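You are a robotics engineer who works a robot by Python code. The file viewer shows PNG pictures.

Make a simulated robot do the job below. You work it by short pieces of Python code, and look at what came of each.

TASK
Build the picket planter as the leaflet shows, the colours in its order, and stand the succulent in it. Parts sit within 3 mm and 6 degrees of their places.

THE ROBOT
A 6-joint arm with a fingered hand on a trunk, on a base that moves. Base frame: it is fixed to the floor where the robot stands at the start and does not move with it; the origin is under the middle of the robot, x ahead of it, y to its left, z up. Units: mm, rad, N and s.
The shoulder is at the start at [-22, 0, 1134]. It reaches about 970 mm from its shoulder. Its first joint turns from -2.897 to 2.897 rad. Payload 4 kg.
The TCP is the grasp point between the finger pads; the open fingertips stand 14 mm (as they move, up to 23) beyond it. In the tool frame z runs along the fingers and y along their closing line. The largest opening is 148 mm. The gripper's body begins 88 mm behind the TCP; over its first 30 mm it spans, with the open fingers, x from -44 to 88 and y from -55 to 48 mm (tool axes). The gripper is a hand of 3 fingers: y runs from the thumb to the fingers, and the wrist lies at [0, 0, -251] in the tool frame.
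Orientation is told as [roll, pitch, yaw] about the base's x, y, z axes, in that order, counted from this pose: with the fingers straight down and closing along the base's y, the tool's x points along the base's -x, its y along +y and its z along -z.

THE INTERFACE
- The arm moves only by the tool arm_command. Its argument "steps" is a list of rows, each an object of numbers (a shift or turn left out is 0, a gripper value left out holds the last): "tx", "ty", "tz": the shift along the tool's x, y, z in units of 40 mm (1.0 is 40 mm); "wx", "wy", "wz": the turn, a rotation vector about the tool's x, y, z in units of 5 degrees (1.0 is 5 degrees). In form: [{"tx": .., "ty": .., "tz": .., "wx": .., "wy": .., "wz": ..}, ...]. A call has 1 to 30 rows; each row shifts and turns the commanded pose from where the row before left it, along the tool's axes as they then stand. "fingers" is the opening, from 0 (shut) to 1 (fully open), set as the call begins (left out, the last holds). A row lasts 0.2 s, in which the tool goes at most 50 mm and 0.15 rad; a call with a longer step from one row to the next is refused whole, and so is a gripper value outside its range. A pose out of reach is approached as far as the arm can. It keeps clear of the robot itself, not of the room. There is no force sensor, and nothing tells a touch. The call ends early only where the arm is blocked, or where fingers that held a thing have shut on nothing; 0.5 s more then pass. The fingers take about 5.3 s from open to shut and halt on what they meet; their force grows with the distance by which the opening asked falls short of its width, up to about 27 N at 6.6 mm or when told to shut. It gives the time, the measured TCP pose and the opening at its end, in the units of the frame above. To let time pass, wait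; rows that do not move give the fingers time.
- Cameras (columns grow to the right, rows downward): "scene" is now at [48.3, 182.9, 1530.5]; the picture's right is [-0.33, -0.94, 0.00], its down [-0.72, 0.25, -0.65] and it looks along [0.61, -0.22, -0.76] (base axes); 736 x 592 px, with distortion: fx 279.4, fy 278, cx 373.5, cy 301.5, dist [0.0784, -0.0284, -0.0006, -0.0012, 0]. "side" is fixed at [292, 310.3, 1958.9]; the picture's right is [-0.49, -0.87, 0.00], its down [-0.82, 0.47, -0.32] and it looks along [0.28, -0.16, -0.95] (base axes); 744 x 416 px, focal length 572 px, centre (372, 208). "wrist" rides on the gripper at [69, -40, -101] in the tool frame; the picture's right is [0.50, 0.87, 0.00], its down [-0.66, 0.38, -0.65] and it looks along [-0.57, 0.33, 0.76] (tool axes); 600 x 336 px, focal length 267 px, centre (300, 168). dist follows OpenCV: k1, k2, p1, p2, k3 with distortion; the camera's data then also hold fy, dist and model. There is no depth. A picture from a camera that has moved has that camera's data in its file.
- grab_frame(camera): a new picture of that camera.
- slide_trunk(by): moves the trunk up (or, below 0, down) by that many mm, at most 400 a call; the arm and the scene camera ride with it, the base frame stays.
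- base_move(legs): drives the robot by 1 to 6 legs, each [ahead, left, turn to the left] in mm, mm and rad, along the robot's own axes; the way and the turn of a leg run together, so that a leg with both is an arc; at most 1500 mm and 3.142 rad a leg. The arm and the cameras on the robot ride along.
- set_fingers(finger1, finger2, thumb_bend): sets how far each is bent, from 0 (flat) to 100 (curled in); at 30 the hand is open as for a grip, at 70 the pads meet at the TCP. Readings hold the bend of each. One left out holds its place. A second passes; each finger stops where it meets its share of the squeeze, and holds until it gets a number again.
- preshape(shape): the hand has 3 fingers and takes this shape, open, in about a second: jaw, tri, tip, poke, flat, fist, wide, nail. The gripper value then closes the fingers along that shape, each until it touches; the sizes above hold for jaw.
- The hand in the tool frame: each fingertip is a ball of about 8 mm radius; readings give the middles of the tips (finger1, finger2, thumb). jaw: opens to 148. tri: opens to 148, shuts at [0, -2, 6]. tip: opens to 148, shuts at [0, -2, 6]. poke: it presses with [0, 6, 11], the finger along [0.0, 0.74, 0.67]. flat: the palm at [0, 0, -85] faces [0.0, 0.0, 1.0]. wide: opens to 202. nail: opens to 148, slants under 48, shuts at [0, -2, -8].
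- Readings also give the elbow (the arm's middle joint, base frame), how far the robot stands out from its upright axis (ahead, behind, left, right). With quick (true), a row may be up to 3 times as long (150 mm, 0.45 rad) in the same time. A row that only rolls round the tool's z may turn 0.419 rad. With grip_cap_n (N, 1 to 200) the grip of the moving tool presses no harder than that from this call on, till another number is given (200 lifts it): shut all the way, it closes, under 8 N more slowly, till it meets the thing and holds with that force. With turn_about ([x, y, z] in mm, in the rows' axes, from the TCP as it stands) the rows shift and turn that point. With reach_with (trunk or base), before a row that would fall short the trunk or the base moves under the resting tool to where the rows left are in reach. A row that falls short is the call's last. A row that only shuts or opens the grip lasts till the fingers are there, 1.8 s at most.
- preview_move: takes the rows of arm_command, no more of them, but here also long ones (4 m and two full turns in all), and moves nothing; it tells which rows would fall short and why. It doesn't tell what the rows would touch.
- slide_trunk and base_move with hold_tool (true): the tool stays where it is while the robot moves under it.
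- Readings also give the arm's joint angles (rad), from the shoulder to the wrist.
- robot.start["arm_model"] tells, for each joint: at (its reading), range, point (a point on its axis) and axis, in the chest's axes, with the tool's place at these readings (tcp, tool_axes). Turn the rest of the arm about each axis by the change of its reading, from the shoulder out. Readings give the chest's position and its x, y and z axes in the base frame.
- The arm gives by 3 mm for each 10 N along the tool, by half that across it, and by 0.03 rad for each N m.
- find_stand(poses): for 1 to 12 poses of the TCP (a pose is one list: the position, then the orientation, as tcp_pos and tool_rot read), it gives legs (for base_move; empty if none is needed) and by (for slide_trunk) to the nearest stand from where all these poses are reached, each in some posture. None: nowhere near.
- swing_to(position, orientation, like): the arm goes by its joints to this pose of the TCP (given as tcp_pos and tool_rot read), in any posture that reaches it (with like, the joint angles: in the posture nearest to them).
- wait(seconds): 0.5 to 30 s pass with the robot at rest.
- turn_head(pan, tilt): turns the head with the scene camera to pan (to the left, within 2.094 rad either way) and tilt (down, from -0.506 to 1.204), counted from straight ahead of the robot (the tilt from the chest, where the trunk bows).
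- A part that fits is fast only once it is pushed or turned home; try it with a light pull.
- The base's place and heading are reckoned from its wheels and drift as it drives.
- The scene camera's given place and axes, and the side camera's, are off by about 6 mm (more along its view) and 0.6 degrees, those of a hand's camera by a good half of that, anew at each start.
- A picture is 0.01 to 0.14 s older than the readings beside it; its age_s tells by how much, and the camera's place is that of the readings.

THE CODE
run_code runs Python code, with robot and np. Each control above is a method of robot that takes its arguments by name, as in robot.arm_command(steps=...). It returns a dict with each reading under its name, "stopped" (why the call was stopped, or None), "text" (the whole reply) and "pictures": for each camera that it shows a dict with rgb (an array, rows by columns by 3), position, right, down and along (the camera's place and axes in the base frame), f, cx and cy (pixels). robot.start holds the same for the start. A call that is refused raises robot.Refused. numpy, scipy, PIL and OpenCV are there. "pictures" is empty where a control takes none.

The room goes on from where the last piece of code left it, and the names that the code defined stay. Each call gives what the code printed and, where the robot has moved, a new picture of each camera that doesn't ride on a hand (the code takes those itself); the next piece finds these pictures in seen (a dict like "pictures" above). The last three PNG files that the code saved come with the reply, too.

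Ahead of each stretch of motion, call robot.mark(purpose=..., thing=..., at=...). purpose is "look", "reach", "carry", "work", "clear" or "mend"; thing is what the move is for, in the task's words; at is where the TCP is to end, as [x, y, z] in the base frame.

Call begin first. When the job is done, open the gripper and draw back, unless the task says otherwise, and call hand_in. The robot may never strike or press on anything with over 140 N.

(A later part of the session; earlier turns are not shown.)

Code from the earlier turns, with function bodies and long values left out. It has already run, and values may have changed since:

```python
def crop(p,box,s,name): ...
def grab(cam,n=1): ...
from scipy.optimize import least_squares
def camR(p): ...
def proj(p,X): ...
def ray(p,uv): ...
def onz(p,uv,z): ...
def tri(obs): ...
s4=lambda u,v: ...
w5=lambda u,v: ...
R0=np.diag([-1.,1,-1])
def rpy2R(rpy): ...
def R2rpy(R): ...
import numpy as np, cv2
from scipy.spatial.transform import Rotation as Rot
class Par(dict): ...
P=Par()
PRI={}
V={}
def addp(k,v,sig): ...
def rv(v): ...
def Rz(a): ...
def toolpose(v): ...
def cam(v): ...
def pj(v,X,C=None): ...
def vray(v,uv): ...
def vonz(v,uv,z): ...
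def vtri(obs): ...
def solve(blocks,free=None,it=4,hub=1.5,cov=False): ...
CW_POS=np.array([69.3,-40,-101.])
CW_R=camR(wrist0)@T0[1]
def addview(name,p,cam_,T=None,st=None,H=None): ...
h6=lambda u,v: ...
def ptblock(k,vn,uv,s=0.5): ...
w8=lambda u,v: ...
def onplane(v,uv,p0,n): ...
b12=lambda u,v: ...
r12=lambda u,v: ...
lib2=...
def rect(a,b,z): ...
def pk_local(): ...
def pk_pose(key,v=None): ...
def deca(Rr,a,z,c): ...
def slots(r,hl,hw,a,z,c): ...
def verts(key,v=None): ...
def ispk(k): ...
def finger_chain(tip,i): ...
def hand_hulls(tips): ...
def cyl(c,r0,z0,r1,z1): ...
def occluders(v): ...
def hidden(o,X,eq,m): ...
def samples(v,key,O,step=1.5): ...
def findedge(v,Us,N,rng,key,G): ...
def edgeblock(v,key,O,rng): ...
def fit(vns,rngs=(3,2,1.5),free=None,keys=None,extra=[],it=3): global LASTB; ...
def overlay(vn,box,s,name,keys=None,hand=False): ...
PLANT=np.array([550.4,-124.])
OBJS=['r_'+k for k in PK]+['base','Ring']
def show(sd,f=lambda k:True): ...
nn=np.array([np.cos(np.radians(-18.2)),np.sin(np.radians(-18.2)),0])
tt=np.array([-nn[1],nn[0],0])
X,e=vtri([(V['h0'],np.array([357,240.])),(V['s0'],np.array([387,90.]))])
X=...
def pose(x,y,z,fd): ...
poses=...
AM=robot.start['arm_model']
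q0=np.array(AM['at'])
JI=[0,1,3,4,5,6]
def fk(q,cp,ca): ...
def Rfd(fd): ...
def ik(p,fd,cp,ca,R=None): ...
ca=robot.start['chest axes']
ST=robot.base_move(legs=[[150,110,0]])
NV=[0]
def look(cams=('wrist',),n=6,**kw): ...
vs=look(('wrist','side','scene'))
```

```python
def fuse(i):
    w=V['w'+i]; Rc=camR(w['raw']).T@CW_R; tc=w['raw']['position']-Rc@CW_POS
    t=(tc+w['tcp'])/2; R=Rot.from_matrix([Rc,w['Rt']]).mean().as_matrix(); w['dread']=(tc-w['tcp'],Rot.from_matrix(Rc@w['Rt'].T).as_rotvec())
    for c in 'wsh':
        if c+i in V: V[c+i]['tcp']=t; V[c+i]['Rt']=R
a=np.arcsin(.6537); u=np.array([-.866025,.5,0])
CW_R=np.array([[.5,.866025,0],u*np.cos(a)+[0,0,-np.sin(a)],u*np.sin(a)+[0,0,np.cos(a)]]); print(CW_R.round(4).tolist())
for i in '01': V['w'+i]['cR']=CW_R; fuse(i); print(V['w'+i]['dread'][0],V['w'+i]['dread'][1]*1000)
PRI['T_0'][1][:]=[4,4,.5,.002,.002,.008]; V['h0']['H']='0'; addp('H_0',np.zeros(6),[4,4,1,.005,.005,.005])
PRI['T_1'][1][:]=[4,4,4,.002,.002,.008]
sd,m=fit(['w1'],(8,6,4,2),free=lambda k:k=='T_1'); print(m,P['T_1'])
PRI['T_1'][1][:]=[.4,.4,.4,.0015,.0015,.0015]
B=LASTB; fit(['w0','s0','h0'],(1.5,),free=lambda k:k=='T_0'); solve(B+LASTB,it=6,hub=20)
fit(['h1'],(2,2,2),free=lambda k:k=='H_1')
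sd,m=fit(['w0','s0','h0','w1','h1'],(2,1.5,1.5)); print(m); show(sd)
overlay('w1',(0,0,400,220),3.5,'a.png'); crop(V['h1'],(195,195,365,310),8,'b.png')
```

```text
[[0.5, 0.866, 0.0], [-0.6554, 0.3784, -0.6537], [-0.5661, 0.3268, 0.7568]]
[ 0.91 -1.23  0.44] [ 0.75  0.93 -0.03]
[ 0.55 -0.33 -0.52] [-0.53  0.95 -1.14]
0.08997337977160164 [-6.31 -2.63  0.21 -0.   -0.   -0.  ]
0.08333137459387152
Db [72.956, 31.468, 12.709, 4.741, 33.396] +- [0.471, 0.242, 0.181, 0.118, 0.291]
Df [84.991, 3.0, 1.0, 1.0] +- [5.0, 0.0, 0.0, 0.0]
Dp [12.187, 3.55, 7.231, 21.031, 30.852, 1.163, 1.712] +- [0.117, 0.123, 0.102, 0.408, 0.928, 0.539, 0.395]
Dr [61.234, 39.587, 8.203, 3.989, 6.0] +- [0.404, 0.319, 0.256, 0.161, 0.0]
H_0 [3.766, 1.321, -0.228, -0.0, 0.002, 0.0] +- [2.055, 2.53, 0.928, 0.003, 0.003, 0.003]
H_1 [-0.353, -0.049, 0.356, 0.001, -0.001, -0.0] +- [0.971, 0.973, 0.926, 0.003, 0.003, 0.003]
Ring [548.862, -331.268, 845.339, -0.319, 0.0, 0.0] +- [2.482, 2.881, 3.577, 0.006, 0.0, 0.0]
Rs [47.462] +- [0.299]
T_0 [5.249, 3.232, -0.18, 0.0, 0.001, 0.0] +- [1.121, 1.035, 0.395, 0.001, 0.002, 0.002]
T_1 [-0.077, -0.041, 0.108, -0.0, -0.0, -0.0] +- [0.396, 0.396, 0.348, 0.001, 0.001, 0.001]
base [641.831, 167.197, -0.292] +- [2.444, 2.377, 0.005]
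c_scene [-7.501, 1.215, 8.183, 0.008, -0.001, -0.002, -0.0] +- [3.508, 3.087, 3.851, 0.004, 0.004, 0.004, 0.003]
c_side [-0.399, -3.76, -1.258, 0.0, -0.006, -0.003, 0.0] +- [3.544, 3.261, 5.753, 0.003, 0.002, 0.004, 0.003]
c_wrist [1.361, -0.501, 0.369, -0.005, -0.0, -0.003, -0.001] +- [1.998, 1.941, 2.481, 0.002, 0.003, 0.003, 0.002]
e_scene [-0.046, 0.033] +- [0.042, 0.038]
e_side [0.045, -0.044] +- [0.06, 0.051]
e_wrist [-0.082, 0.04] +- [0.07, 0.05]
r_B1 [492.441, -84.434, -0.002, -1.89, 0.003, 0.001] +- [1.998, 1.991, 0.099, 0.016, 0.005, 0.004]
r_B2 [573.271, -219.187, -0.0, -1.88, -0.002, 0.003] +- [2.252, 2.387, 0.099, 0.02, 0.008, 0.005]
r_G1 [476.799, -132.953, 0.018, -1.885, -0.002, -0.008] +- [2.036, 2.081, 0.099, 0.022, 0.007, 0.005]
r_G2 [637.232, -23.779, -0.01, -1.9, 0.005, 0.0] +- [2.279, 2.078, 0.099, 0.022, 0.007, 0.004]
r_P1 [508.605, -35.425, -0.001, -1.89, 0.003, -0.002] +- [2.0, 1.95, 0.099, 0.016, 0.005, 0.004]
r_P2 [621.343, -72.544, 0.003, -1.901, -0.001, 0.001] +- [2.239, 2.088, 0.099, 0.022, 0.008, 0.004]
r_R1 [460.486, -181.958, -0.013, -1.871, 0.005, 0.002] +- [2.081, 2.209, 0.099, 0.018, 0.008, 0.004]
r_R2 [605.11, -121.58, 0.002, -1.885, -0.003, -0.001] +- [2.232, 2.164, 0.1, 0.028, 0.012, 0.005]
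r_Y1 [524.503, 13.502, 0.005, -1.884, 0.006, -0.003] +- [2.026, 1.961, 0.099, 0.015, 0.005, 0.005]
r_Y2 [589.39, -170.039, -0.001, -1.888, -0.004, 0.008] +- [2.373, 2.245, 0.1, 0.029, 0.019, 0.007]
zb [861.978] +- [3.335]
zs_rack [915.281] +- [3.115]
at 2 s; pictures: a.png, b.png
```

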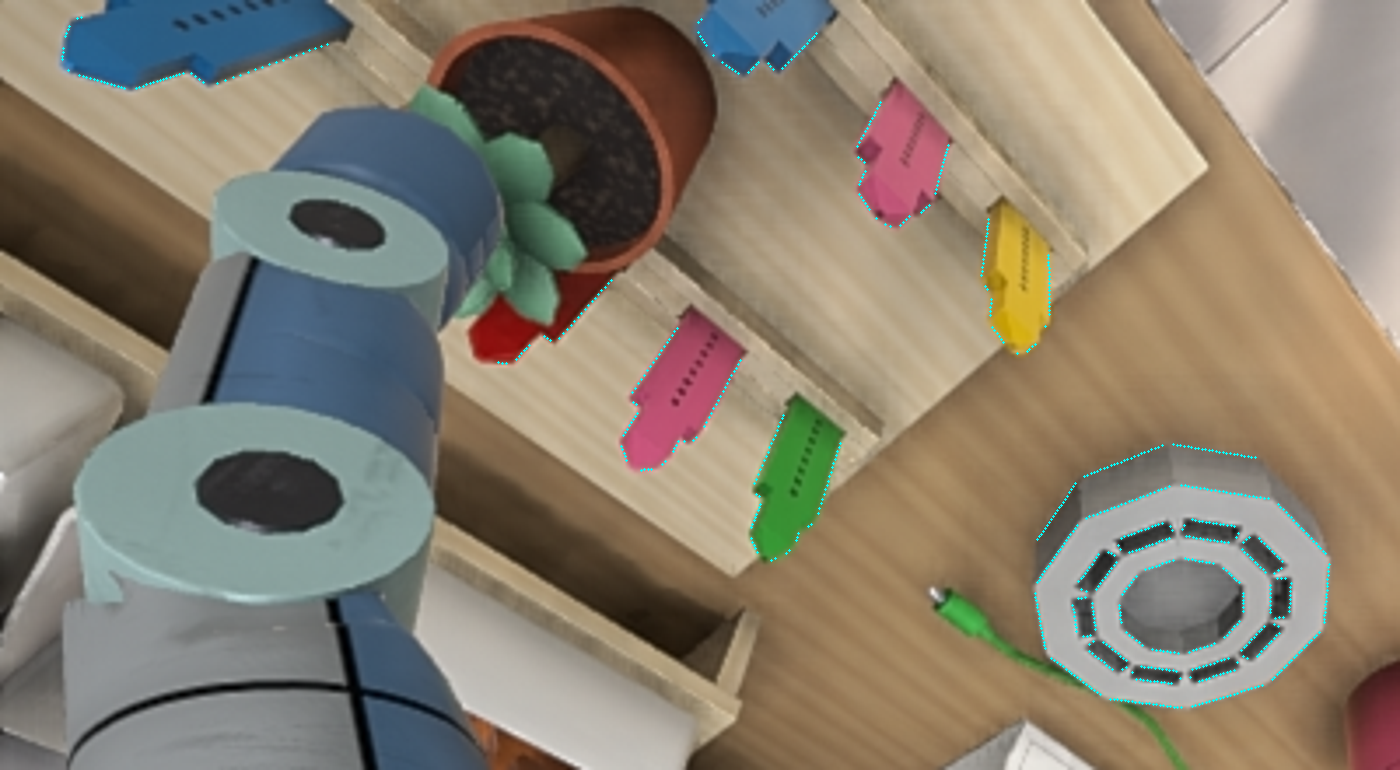

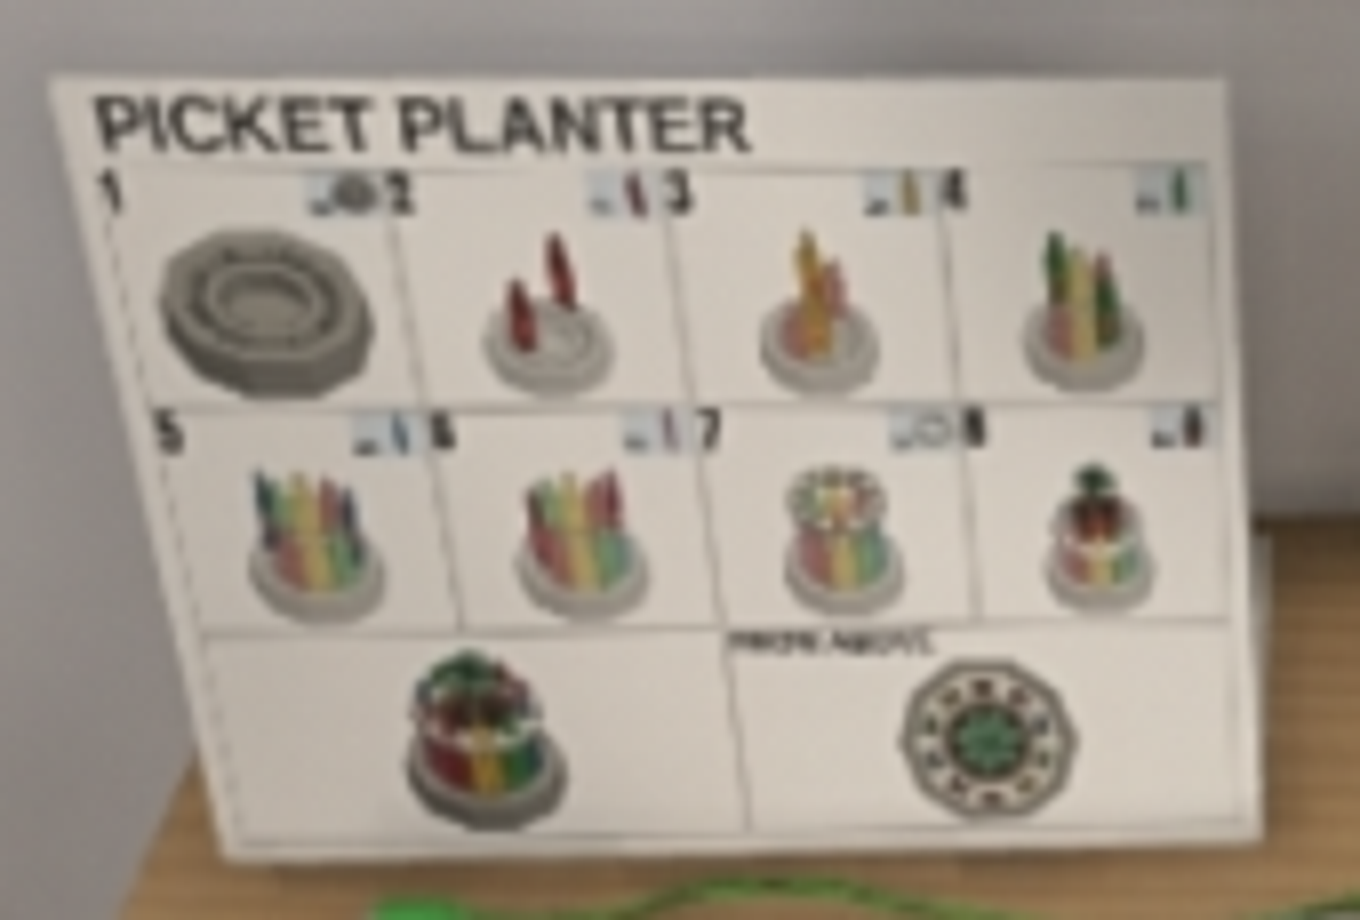

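```python
PLANT=np.array([553.,-123.3])
for v in V.values(): v['plant']=PLANT
CMD=dict(p=V['w1']['tcp'].copy(),R=V['w1']['Rt'].copy(),fd=90.)
LOG=[]
def rows_to(poses):
    p,R=CMD['p'],CMD['R']; rows=[]
    for q,Q in poses:
        t=R.T@(q-p)/40; w=np.degrees(Rot.from_matrix(R.T@Q).as_rotvec())/5
        rows.append(dict(zip(('tx','ty','tz','wx','wy','wz'),map(float,np.r_[t,w])))); p,R=q,Q
    return rows
def send(poses,fd,**kw):
    global ST
    for i in range(0,len(poses),30):
        ch=poses[i:i+30]; ST=robot.arm_command(steps=rows_to(ch),**(kw if i==0 else {})); CMD.update(p=ch[-1][0].copy(),R=ch[-1][1].copy(),fd=fd)
        e=np.array(ST['tcp_pos'])-CMD['p']; er=Rot.from_matrix(rpy2R(ST['tool_rot'])@CMD['R'].T).as_rotvec(); LOG.append((CMD['p'].copy(),CMD['R'].copy(),e,er))
        print('t',ST['t'],'rows',len(ch),'cmd',CMD['p'],'err',e,(er*1000).round(1),'gap',ST['finger_gap'],'stop',ST['stopped'])
        if ST['stopped']: print(ST['text']); raise RuntimeError('stopped')
def plan(way,fd=None,R=None,vmax=45,wmax=.14,acc=14,turn=(0,1),rad=30,minrows=1,vend=None):
    fd=CMD['fd'] if fd is None else fd
    pts=[CMD['p']]+[np.array(w,float) for w in way]; C=[pts[0]]
    for a,b,c in zip(pts,pts[1:],pts[2:]):
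        la,lc=np.linalg.norm(a-b),np.linalg.norm(c-b); A=b+(a-b)/la*min(rad,la*.5); B=b+(c-b)/lc*min(rad*1.5,lc*.5)
        C+=[(1-s)**2*A+2*s*(1-s)*b+s*s*B for s in np.linspace(0,1,12)]
    C=np.array(C+[pts[-1]]); L=np.r_[0,np.cumsum(np.linalg.norm(np.diff(C,axis=0),axis=1)+1e-9)]
    u=np.linspace(0,1,801); X=np.stack([np.interp(u*L[-1],L,C[:,i]) for i in range(3)],1)
    g=np.clip((u-turn[0])/(turn[1]-turn[0]),0,1); da=np.radians(fd-CMD['fd'])
    ds=np.maximum(L[-1]/800,np.abs(np.diff(g))*abs(da)/wmax*vmax); S=np.r_[0,np.cumsum(ds)]; Sm=(S[1:]+S[:-1])/2
    vv=np.minimum(vmax,np.sqrt(2*acc*np.minimum(Sm,S[-1]-Sm))+1e-6); T=np.r_[0,np.cumsum(ds/vv)]
    n=max(minrows,int(np.ceil(T[-1]))); R1=Rz(da)@CMD['R']; dR=np.zeros(3) if R is None else Rot.from_matrix(R1.T@R).as_rotvec()
    out=[]
    for k in range(1,n+1):
        uk=np.interp(k/n*T[-1],T,u); gk=np.interp(uk,u,g)
        out.append((np.array([np.interp(uk,u,X[:,i]) for i in range(3)]),Rz(da*gk)@CMD['R']@rv(dR*gk)))
    return out,fd
def go(way,fd=None,R=None,fingers=None,cap=None,**kw):
    ps,fd=plan(way,fd,R,**kw); a={}
    if fingers is not None: a['fingers']=float(fingers)
    if cap is not None: a['grip_cap_n']=cap
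    send(ps,fd,**a)
_look=look
def look(cams=('wrist',),n=6,**kw):
    o=_look(cams,n,**kw); i=str(NV[0]); fuse(i)
    for k in o: V[k]['cmd']=(CMD['p'].copy(),CMD['R'].copy())
    return o
tg=np.r_[P['r_R1'][:2],975]+2.5*nn
robot.mark(purpose='reach',thing='red picket',at=[*tg[:2],932])
go([[tg[0],tg[1],1045],tg],fd=-18.2,R=Rfd(-18.2),fingers=.2,turn=(0,.8),minrows=20)
print(ST['text'])
vs=look(('wrist','side','scene'))
overlay(vs[0],(0,0,600,336),2.5,'a.png',hand=True); overlay(vs[2],(440,250,600,370),8,'b.png',hand=True)
```

```text
t 6.2 rows 20 cmd [ 462.86 -182.74  975.  ] err [-1.16  0.64 -0.3 ] [3.2 0.  4.4] gap 29.1 stop None
t: 6.2
tcp_pos: [461.7, -182.1, 974.7]
tool_rot: [-0.001, 0.003, -1.884]
finger_gap: 29.1
shape: jaw
bend: [62.0, 62.0, 62.0]
fingertips: [[20.3, 11.5, 5.6], [-19.8, 11.4, 5.7], [0.2, -22.9, 5.9]]
joint angles: [0.745, 0.323, 0.0, 2.009, 0.131, 0.726, -0.529]
elbow: [287.2, 3.8, 1460.6]
joints allow a turn about the tool's z of: [3.491, -2.443]
trunk travel left (down, up): [-282.0, 34.0]
robot x, y, heading: [153.4, 111.2, -0.001]
stands out: [369.0, 272.0, 354.0, 356.0]
chest position: [102.5, 109.2, 1137.2]
chest axes: [[0.9923, -0.0006, -0.1238], [0.0006, 1.0, 0.0001], [0.1238, -0.0002, 0.9923]]
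head pan, tilt: [-0.34, 0.864]
at 6 s; pictures: scene, side, a.png, b.png
```

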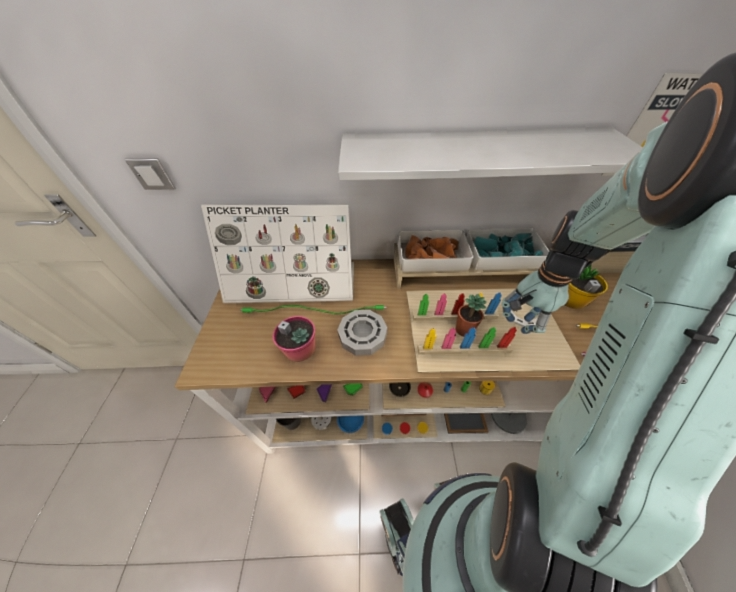

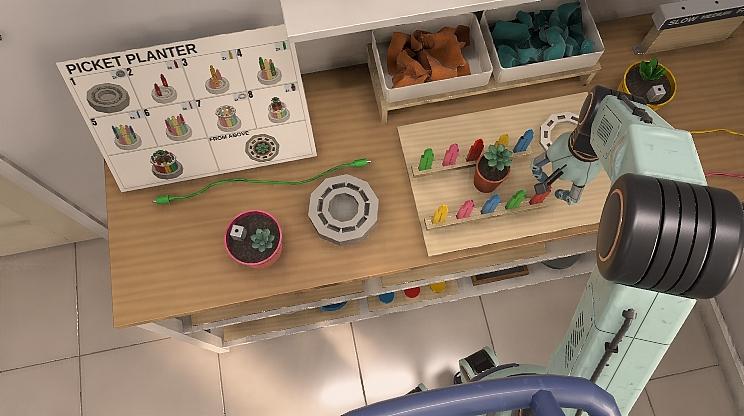

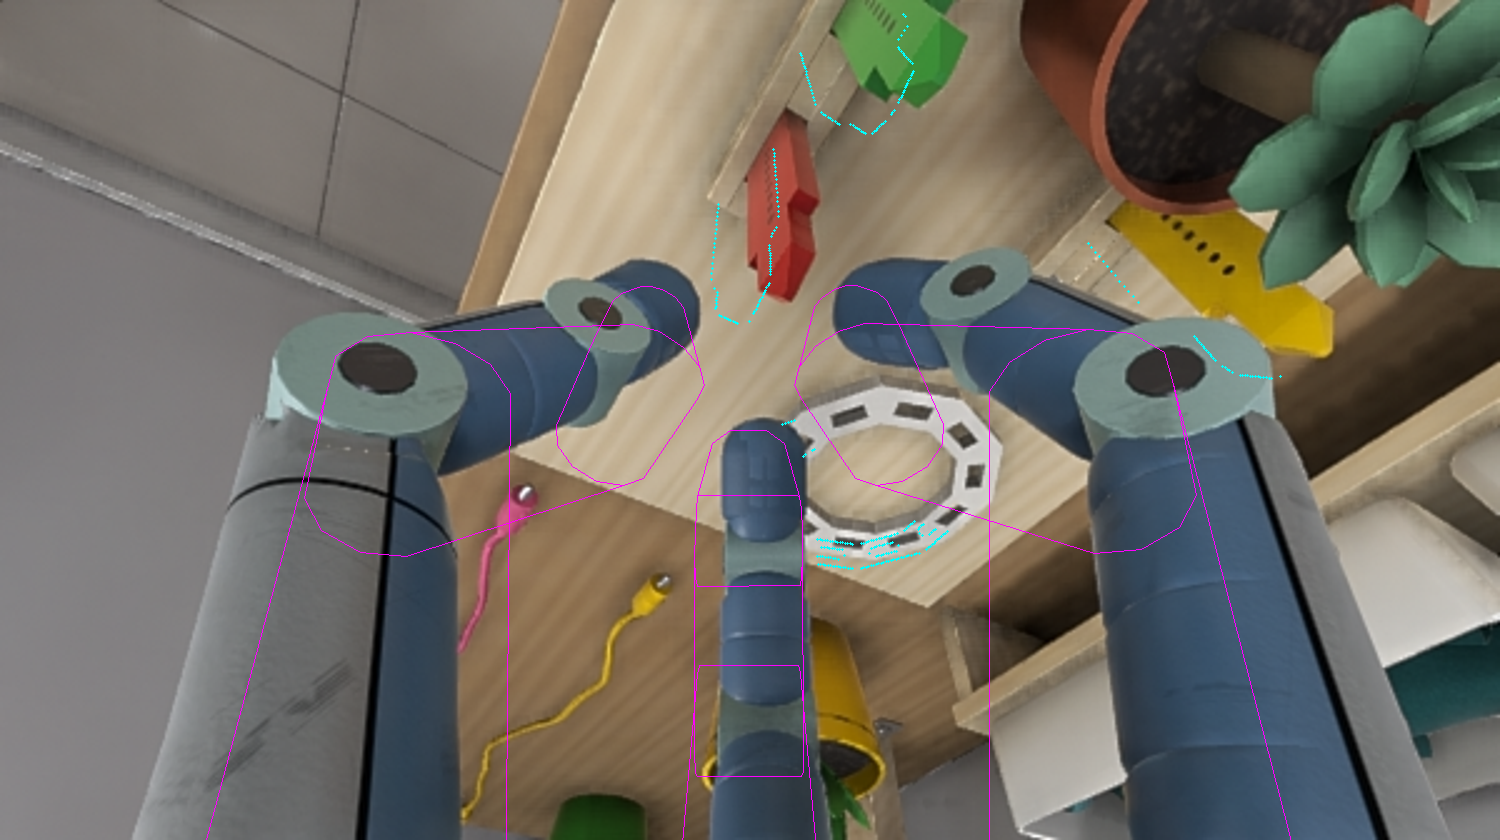

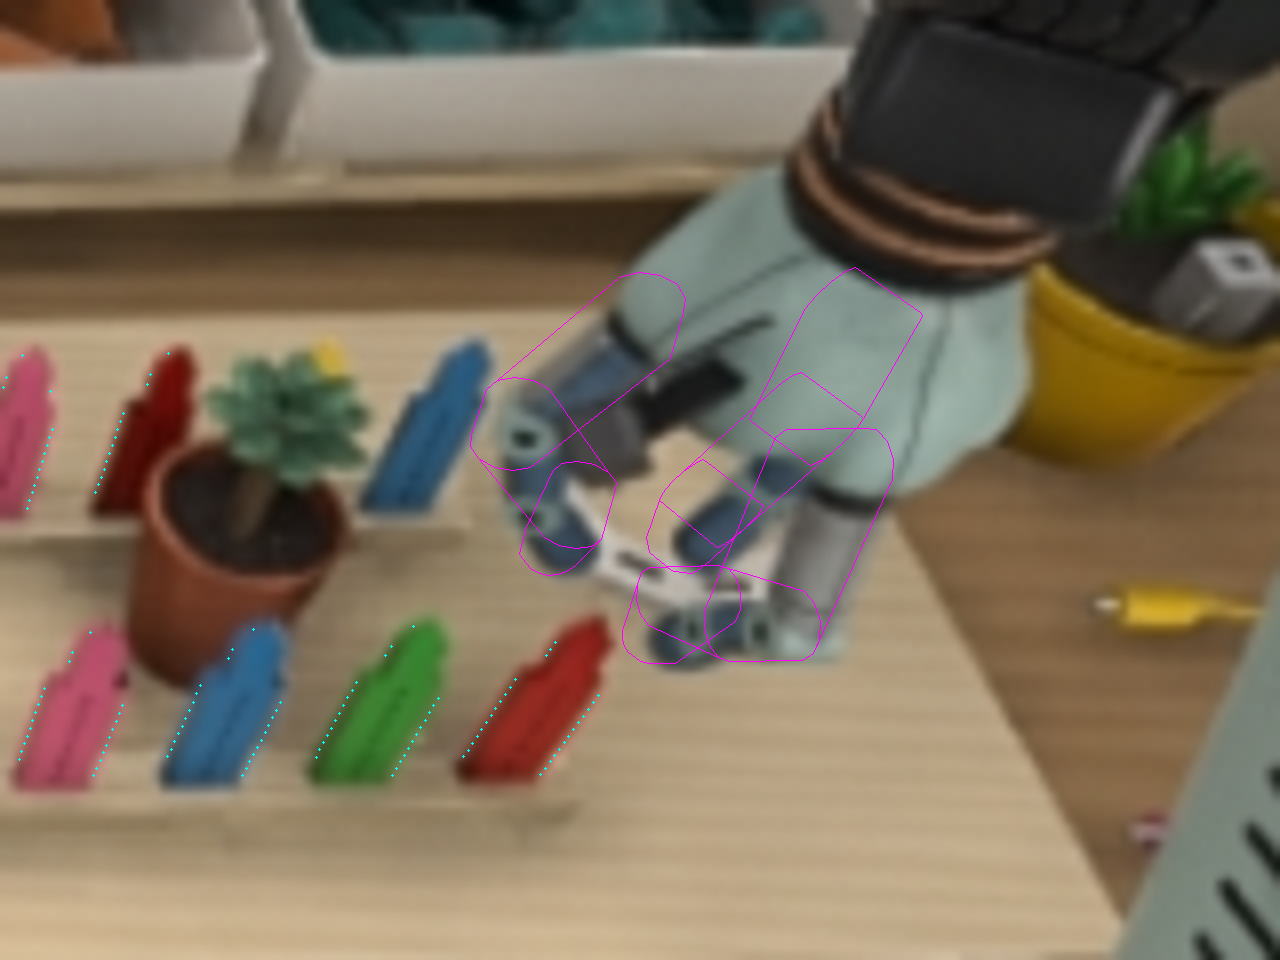

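```python
def finger_chain(tip,i):
    u=[np.array([.866,.5,0]),np.array([-.866,.5,0]),np.array([0,-1.,0])][i]; r=tip@u; z=tip[2]
    th=np.radians(np.interp(r,[8,23,82],[50,40,0]))
    a=np.array([35,-92.]); b=np.array([r+19*np.sin(th),z-19*np.cos(th)]); L1,L2=55,33; d=np.linalg.norm(b-a); e=(b-a)/d
    x=min((L1**2-L2**2+d*d)/2/d,L1); m=a+e*x+np.array([e[1],-e[0]])*np.sqrt(L1**2-x*x)
    return u,[u*p[0]+[0,0,p[1]] for p in (a,m,b,(r,z))]
def mp(vn,fn,uv,s=1.):
    b=lambda:(pj(V[vn],fn())[0]-np.array(uv))/s
    b.plain=1; return b
tipof=lambda k:(lambda:verts(k)[16:20].mean(0))
M=[mp('w2',tipof('r_R1'),np.array([785,292])/2.5),mp('w2',tipof('r_G1'),np.array([938,62])/2.5),mp('w2',tipof('r_Y2'),np.array([1328,352])/2.5),mp('w2',lambda:P['Ring'][:3],np.array([880,478])/2.5)]
fit(['w0','s0','h0','w1','h1'],(1.5,)); sd,m=solve(LASTB+M,it=6,hub=5); print([b() for b in M],P['c_wrist'].round(4).tolist(),P['T_2'].round(4).tolist())
fit(['h2'],(2,2,2),free=lambda k:k=='H_2')
ALL=['w0','s0','h0','w1','h1','w2','h2']
sd,m=fit(ALL,(4,3,2,1.5)); print(m); show(sd)
overlay('w2',(200,0,600,260),3.5,'a.png',hand=True); overlay('h2',(440,250,600,370),8,'b.png',hand=True)
print(V['w2']['dread'])
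```

```text
[array([-1.05, -0.32]), array([0.73, 0.66]), array([ 0.18, -0.88]), array([-1.08,  1.86])] [-5.0262, 0.957, 0.3796, -0.0042, -0.0012, -0.0026, -0.0009] [-0.1713, -0.2005, 0.1642, -0.0011, 0.0003, -0.0005]
0.08445986947881512
Db [73.566, 31.73, 12.737, 4.767, 33.645] +- [0.361, 0.203, 0.169, 0.111, 0.253]
Df [84.953, 3.0, 1.0, 1.0] +- [4.997, 0.0, 0.0, 0.0]
Dp [12.355, 3.648, 7.365, 20.751, 31.525, 1.091, 1.499] +- [0.094, 0.092, 0.074, 0.333, 0.788, 0.396, 0.278]
Dr [61.849, 39.761, 8.162, 3.953, 6.0] +- [0.304, 0.219, 0.163, 0.107, 0.0]
H_0 [3.418, 1.142, -0.264, -0.0, 0.001, 0.0] +- [1.803, 2.47, 0.916, 0.003, 0.003, 0.003]
H_1 [-0.115, 0.0, 0.181, 0.0, -0.0, -0.0] +- [0.895, 0.912, 0.845, 0.002, 0.002, 0.002]
H_2 [-0.165, 0.016, 0.253, 0.0, 0.0, 0.0] +- [0.898, 0.923, 0.844, 0.002, 0.002, 0.002]
Ring [557.105, -332.222, 841.491, -0.32, 0.0, 0.0] +- [1.278, 1.361, 2.923, 0.005, 0.0, 0.0]
Rs [47.839] +- [0.225]
T_0 [4.299, 1.902, -0.497, 0.001, 0.001, 0.001] +- [0.944, 0.9, 0.387, 0.001, 0.001, 0.001]
T_1 [-0.108, 0.065, -0.109, -0.0, 0.0, 0.0] +- [0.395, 0.395, 0.339, 0.001, 0.001, 0.001]
T_2 [-0.208, -0.191, 0.659, -0.0, 0.0, -0.001] +- [0.494, 0.494, 0.449, 0.002, 0.002, 0.001]
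base [649.864, 170.206, -0.291] +- [1.576, 1.515, 0.005]
c_scene [-4.248, 3.148, 10.947, 0.009, 0.001, -0.002, 0.0] +- [2.683, 2.452, 3.541, 0.003, 0.003, 0.004, 0.003]
c_side [3.441, -1.66, 3.593, 0.0, -0.003, -0.001, 0.0] +- [2.977, 2.652, 5.057, 0.002, 0.002, 0.004, 0.003]
c_wrist [-5.146, -0.327, 0.256, -0.005, -0.002, -0.002, 0.001] +- [0.599, 0.551, 2.477, 0.001, 0.003, 0.003, 0.002]
e_scene [-0.082, 0.034] +- [0.037, 0.035]
e_side [-0.008, -0.069] +- [0.053, 0.045]
e_wrist [-0.125, 0.039] +- [0.061, 0.048]
r_B1 [499.816, -83.975, 0.004, -1.887, -0.0, 0.003] +- [0.607, 0.576, 0.099, 0.016, 0.005, 0.004]
r_B2 [581.69, -219.924, 0.001, -1.876, 0.003, -0.001] +- [1.093, 1.097, 0.1, 0.023, 0.013, 0.009]
r_G1 [483.928, -133.14, 0.025, -1.895, -0.001, 0.001] +- [0.616, 0.588, 0.099, 0.01, 0.004, 0.003]
r_G2 [645.732, -22.423, -0.007, -1.902, 0.001, 0.0] +- [1.191, 1.064, 0.099, 0.022, 0.007, 0.005]
r_P1 [516.093, -34.466, -0.0, -1.892, 0.001, -0.002] +- [0.68, 0.636, 0.099, 0.016, 0.005, 0.004]
r_P2 [629.829, -71.655, 0.005, -1.898, -0.004, 0.002] +- [1.104, 0.983, 0.099, 0.023, 0.008, 0.004]
r_R1 [467.908, -182.259, -0.04, -1.874, 0.001, -0.001] +- [0.655, 0.709, 0.098, 0.011, 0.004, 0.003]
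r_R2 [613.351, -121.196, 0.001, -1.878, -0.0, 0.002] +- [1.095, 1.011, 0.1, 0.027, 0.013, 0.007]
r_Y1 [532.017, 14.951, 0.011, -1.883, 0.006, -0.002] +- [0.803, 0.767, 0.099, 0.015, 0.005, 0.005]
r_Y2 [595.142, -169.41, -0.0, -1.89, -0.009, 0.004] +- [1.364, 0.994, 0.1, 0.029, 0.015, 0.004]
zb [858.669] +- [2.938]
zs_rack [912.254] +- [2.769]
(array([ 0.37, -1.51,  0.16]), array([ 0.,  0., -0.]))
at 6 s; pictures: a.png, b.png
```

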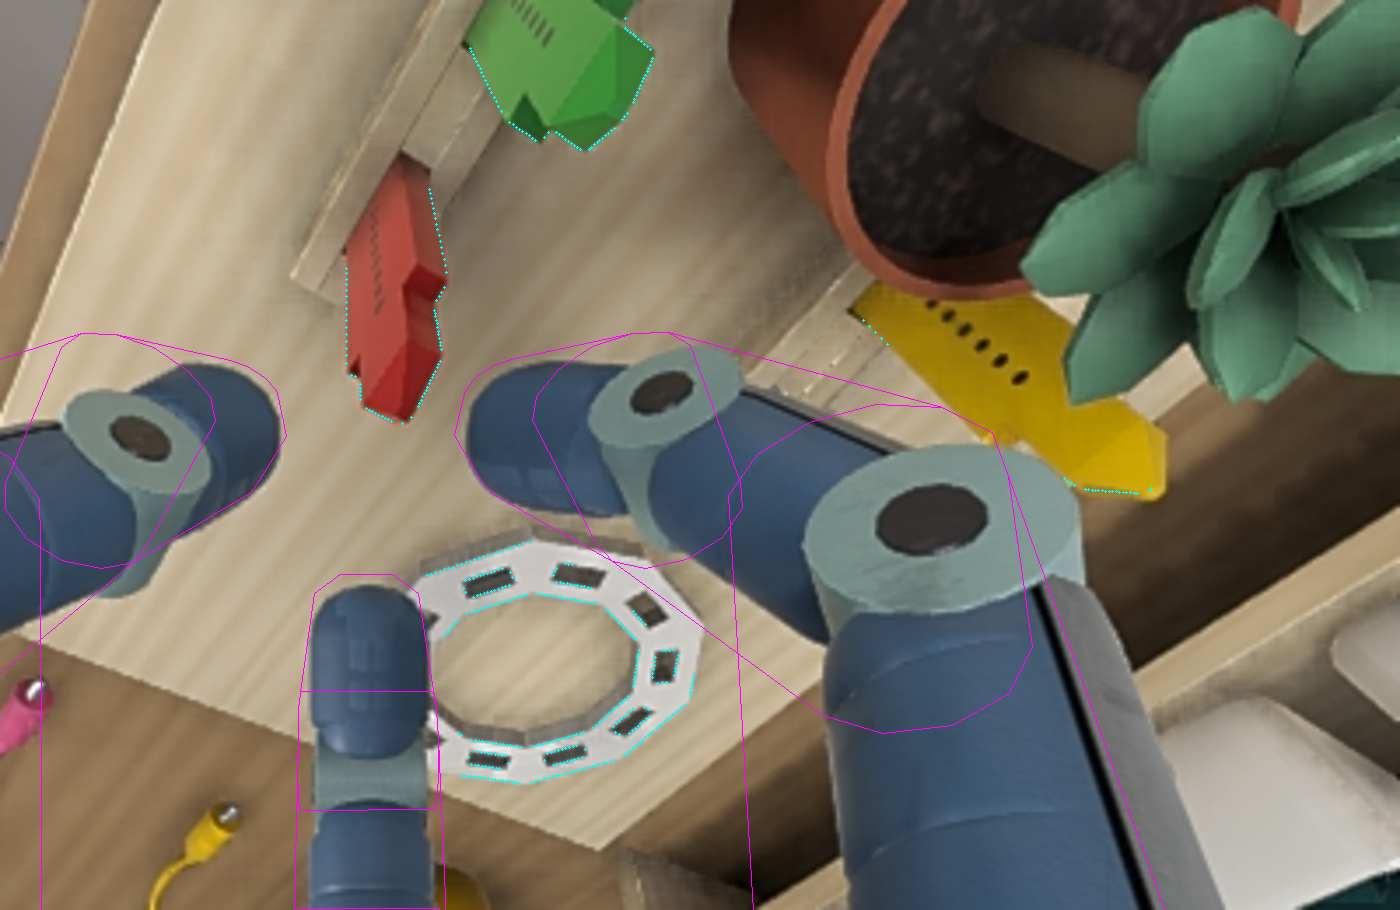

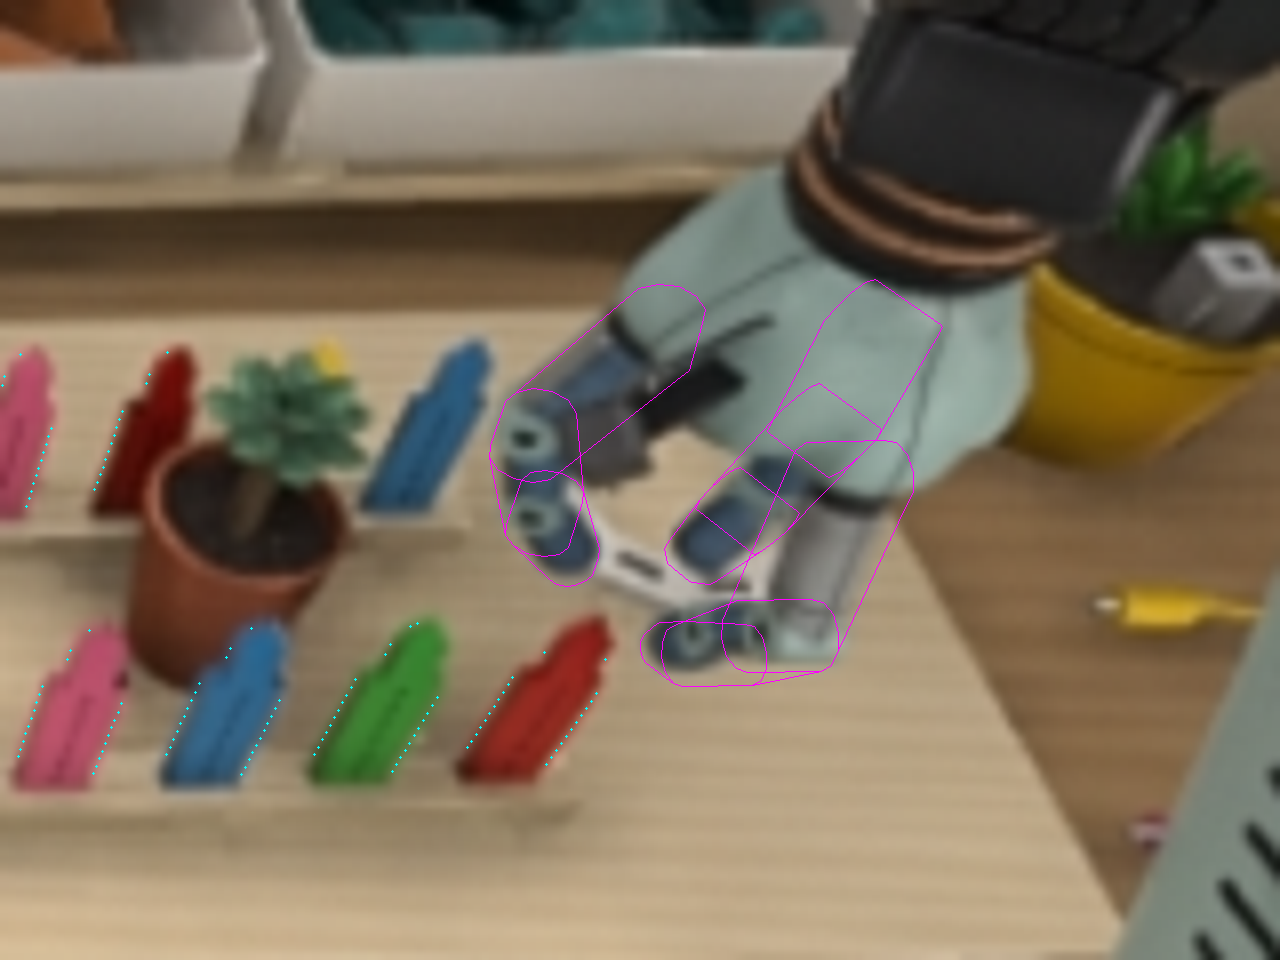

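```python
addp('rt',[8],.4)
U3=np.array([[.866,.5,0],[-.866,.5,0],[0,-1,0]])
def tipblock(vn,i,r,uvs):
    def b():
        v=V[vn]; t,R=toolpose(v); c=t+R@(U3[i]*r+[0,0,5.8]); o=[]
        for uv in uvs:
            p,d=vray(v,uv); o.append(np.linalg.norm(np.cross(c-p,d))-P['rt'][0])
        return np.array(o)/.6
    b.plain=1; return b
c35=lambda L:[np.array([200+u/3.5,v/3.5]) for u,v in L]; c25=lambda L:[np.array(u)/2.5 for u in L]
TB=[tipblock('w2',2,22.9,c35([(280,440),(270,400),(245,372),(210,363),(270,475)])),tipblock('w2',0,22.9,c35([(467,440),(475,400),(500,372),(480,485)])),tipblock('w2',1,22.9,c35([(367,587),(330,600),(405,602),(313,640),(424,645)])),
 tipblock('w1',2,82,c25([(265,77),(330,100),(358,150)])),tipblock('w1',0,82,c25([(1270,78),(1205,105),(1180,155)])),tipblock('w1',1,82,c25([(762,585),(729,615),(795,615)]))]
def tipw(vn,i,r):
    def f():
        t,R=toolpose(V[vn]); return t+R@(U3[i]*r+[0,0,5.8])
    return f
TB+=[mp('h2',tipw('h2',i,22.9),np.array(u)/8+[440,250],.5) for i,u in enumerate([(568,547),(702,540),(676,643)])]
sd,m=fit(ALL,(2,1.5,1.5),extra=TB); print([b().round(1) for b in TB]); show(sd,lambda k:k in('c_wrist','rt','zb','zs_rack','r_R1','base','Dp','T_2','Ring'))
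w2=V['w2'];w0=V['w0'];w1=V['w1']
# plant: circles seen as rays
def circ_fit(obs,x0):
    def f(x): return [np.hypot(*(vonz(v,uv,x[2])[:2]-x[:2]))-x[3] for v,uv in obs]
    s=least_squares(f,x0); return s.x,np.abs(s.fun).max()
print('rim',circ_fit([(w2,u) for u in c35([(878,0),(838,90),(826,180),(850,250),(900,288),(980,299),(1300,10)])]+[(w0,w8(*u)) for u in [(600,905),(650,825),(760,798),(900,850),(975,965),(930,1050),(640,1000)]],[558,-123,912,35]))
print('leaf',vtri([(w2,c35([(1022,265)])[0]),(V['s0'],s4(886,338))]),vtri([(w2,c35([(1070,400)])[0]),(V['s0'],s4(886,338))]),vtri([(w2,c35([(1070,400)])[0]),(V['s0'],s4(890,293))]))
print('ctr',vtri([(w2,c35([(1285,205)])[0]),(V['s0'],s4(836,303)),(w0,w5(465,790))]))
print('rack',vtri([(w2,c35([(303,287)])[0]),(w0,w8(635,58))]),vtri([(w2,c35([(290,275)])[0]),(w0,w8(652,30))]))
```

```text
[array([-0.5,  0.2,  1.5,  1.9, -0.5]), array([-0.9,  0.2,  1.4,  0. ]), array([-1.5, -0.4, -1.5,  0.3, -0.1]), array([0.9, 0.4, 0.2]), array([ 0.1, -0.6, -0.3]), array([-1. ,  0.6,  1.1]), array([0.8, 0.5]), array([-0.1,  1.7]), array([ 0.7, -0.8])]
Dp [12.37, 3.643, 7.357, 20.96, 31.119, 1.124, 1.703] +- [0.093, 0.093, 0.078, 0.343, 0.793, 0.412, 0.287]
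Ring [557.413, -333.482, 836.324, -0.322, 0.0, 0.0] +- [0.878, 1.254, 1.586, 0.004, 0.0, 0.0]
T_2 [0.349, 0.37, 0.521, -0.0, -0.0, -0.001] +- [0.427, 0.43, 0.443, 0.002, 0.002, 0.001]
base [651.142, 169.63, -0.292] +- [1.315, 1.154, 0.003]
c_wrist [-6.838, 0.564, 4.429, -0.008, 0.0, -0.003, -0.002] +- [0.361, 0.345, 0.536, 0.002, 0.002, 0.002, 0.002]
r_R1 [468.33, -183.149, -0.026, -1.878, 0.002, -0.004] +- [0.48, 0.649, 0.098, 0.011, 0.004, 0.004]
rt [8.36] +- [0.152]
zb [853.565] +- [1.54]
zs_rack [907.752] +- [1.291]
rim (array([ 559.4 , -123.06,  910.35,   33.66]), np.float64(0.7539442739713422))
leaf (array([ 535.65, -136.99,  956.87]), [array([ 0., -1.]), array([ 0.1, -0.2])]) (array([ 532.73, -137.29,  975.59]), [array([  6.1, -21.9]), array([ 3.5, -2.9])]) (array([ 553.87, -151.77,  957.64]), [array([ 0.3, -1.4]), array([ 0.3, -0.2])])
ctr (array([ 560.09, -123.38,  963.22]), [array([10.1,  1.6]), array([0.2, 0.2]), array([ 0.5, -2.1])])
rack (array([ 451.44, -205.15,  838.85]), [array([-0.6, -2.3]), array([-1.6,  0.1])]) (array([ 447.79, -204.72,  833.99]), [array([-0.6, -2.2]), array([-1.6,  0.1])])
at 6 s; pictures: none, as the robot has not moved
```

```python
PLANT=np.array([559.6,-123.2]); ZRACK=843
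lib2=lib2.replace("cyl(c,27,837,36,917)","cyl(c,27,830,35.5,911)").replace("cyl(c,28,952,28,980)","cyl(c,29,945,29,972)").replace("cyl(c,8,910,8,960)","cyl(c,8,900,8,950)")
_fc=finger_chain; exec(lib2); finger_chain=_fc
for v in V.values(): v['plant']=PLANT
addp('Df',[78,3,1,1],[5,1e-8,1e-8,1e-8])
def cmderr(vn): 
    v=V[vn]; t,R=toolpose(v); return t-v['cmd'][0], Rot.from_matrix(R@v['cmd'][1].T).as_rotvec()
e,er=cmderr('w2'); print(e,er*1000)
tg=np.r_[P['r_R1'][:2],925]+2.7*nn-e*[.7,.7,0]
go([[tg[0],tg[1],950],tg],vmax=25,acc=10,rad=10)
vs=look(); sd,m=fit(vs,(4,2,1.5),free=lambda k:k[:2]=='T_'); print(m,cmderr(vs[0]))
def intool(key,vn,z=11):
    v=V[vn]; t,R=toolpose(v); p,Q=pk_pose(key,v); return R.T@(p+Q@[0,0,z]-t)
print('picket in tool',intool('r_R1',vs[0]))
overlay(vs[0],(150,0,450,220),4,'a.png')
```

```text
[-0.63  0.25  0.3 ] [3.99 0.5  3.36]
t 7.6 rows 5 cmd [ 471.33 -184.17  925.  ] err [-0.93 -0.33 -0.9 ] [ 5.1 -0.6 -4.6] gap 29.1 stop None
0.09916125877491169 (array([ 0.12,  0.68, -0.97]), array([ 0.,  0., -0.]))
picket in tool [-0.63 -3.08  5.31]
at 8 s; pictures: scene, side, a.png
```

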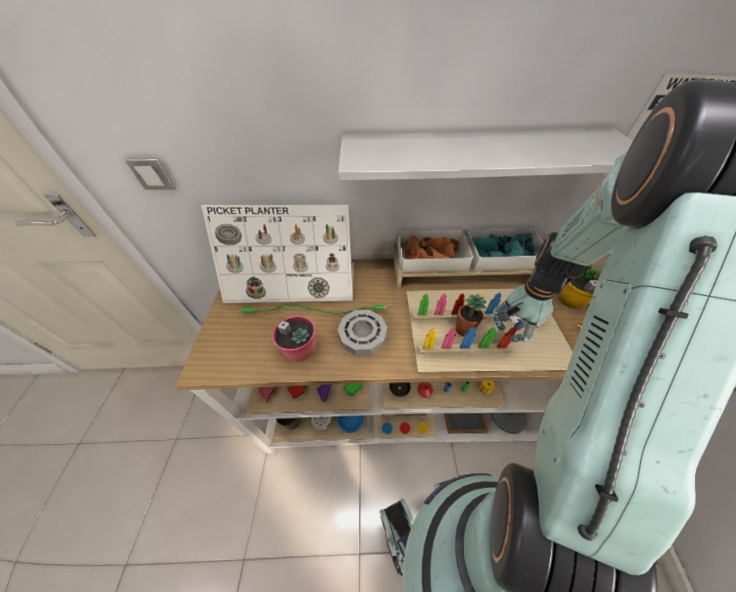

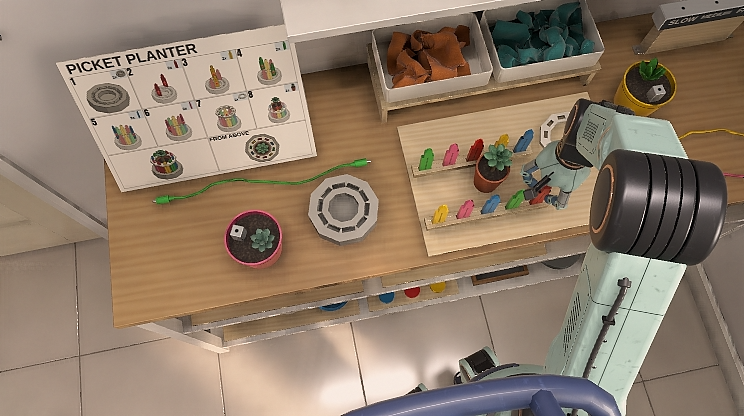

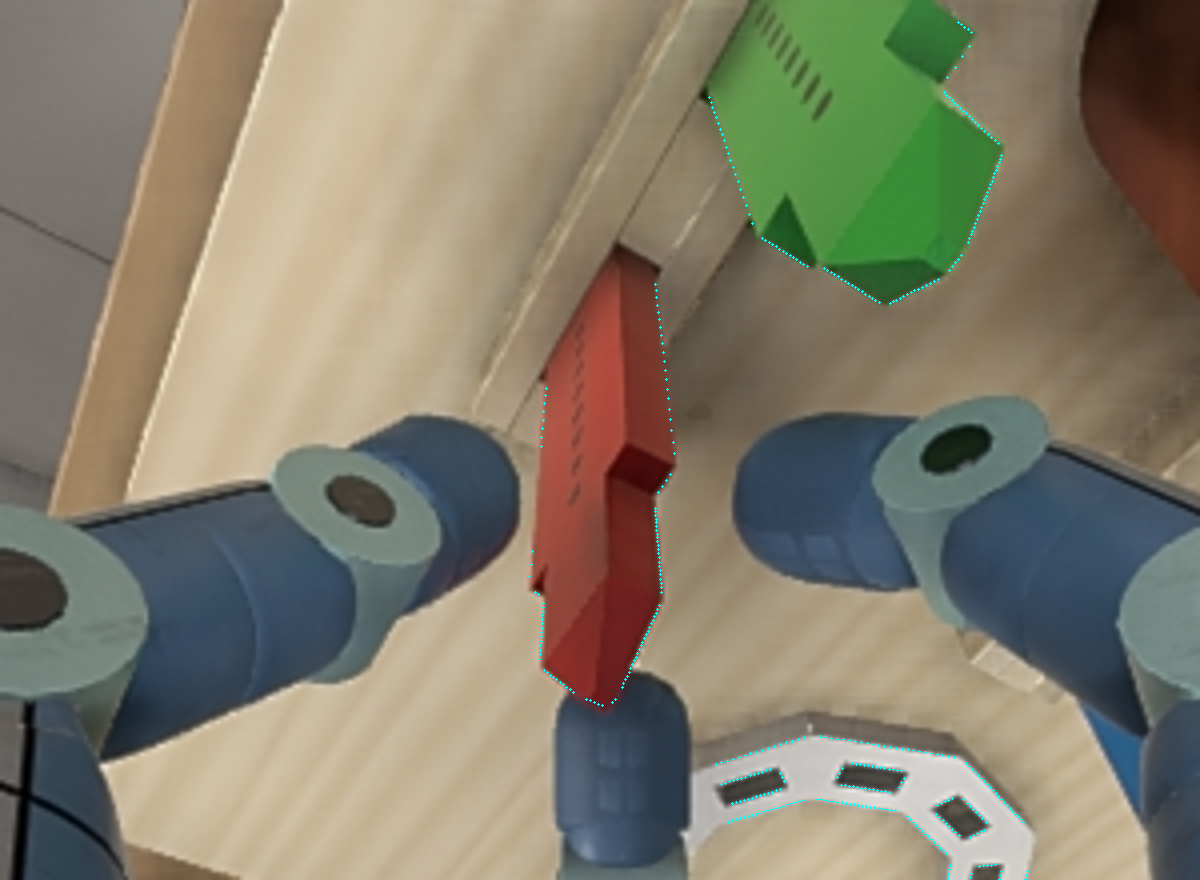

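```python
def grip(f,cap=None,n=1):
    a=dict(fingers=float(f)); 
    if cap: a['grip_cap_n']=cap
    send([(CMD['p'],CMD['R'])]*n,CMD['fd'],**a); print(ST['bend'],ST['fingertips'])
grip(0,12); print(ST['text'])
def held_from(rk,vn):
    v=V[vn]; t,R=toolpose(v); p,Q=pk_pose(rk,v); M=np.diag([-1.,1,-1])@R.T@Q; a=np.arctan2(M[1,0],M[0,0]); w=Rot.from_matrix(Rz(-a)@M).as_rotvec()
    return np.r_[R.T@(p-t),a,w[:2]]
OBJS.remove('r_R1')
vs=look(inrack=True); hk='h_R1a'; addp(hk,held_from('r_R1',vs[0]),[2,2,.5,.1,.05,.05]); V[vs[0]]['objs'].append(hk); print(P[hk].round(3).tolist())
sd,m=fit(vs,(4,2,1.5),free=lambda k:k[:2] in('T_','h_')); print(m); show(sd)
overlay(vs[0],(150,0,450,220),4,'a.png')
```

```text
t 9.3 rows 1 cmd [ 471.33 -184.17  925.  ] err [-1.03 -0.33 -0.6 ] [ 5.1 -0.6 -4.6] gap 8.0 stop None
[70.0, 71.0, 67.0] [[8.3, 6.4, 4.8], [-5.5, 4.3, 3.6], [0.5, -11.8, 5.7]]
t: 9.3
tcp_pos: [470.3, -184.5, 924.4]
tool_rot: [-0.001, 0.005, -1.893]
finger_gap: 8.0
shape: jaw
bend: [70.0, 71.0, 67.0]
fingertips: [[8.3, 6.4, 4.8], [-5.5, 4.3, 3.6], [0.5, -11.8, 5.7]]
joint angles: [0.724, 0.435, 0.0, 2.009, 0.147, 0.613, -0.52]
elbow: [315.6, -20.2, 1434.2]
joints allow a turn about the tool's z of: [3.491, -2.443]
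trunk travel left (down, up): [-282.0, 34.0]
robot x, y, heading: [153.4, 111.2, -0.001]
stands out: [378.0, 272.0, 354.0, 354.0]
chest position: [102.4, 109.3, 1137.2]
chest axes: [[0.9923, -0.0006, -0.1237], [0.0006, 1.0, 0.0], [0.1237, -0.0001, 0.9923]]
head pan, tilt: [-0.34, 0.864]
[0.266, -3.313, 17.102, 0.015, 0.003, -0.008]
0.10854284679752615
T_4 [0.153, 0.754, -1.55, -0.005, 0.002, -0.001] +- [0.066, 0.054, 0.14, 0.0, 0.001, 0.0]
h_R1a [-2.495, -2.35, 16.923, -0.071, 0.002, 0.004] +- [0.583, 0.271, 0.488, 0.021, 0.011, 0.015]
at 9 s; pictures: scene, side, a.png
```

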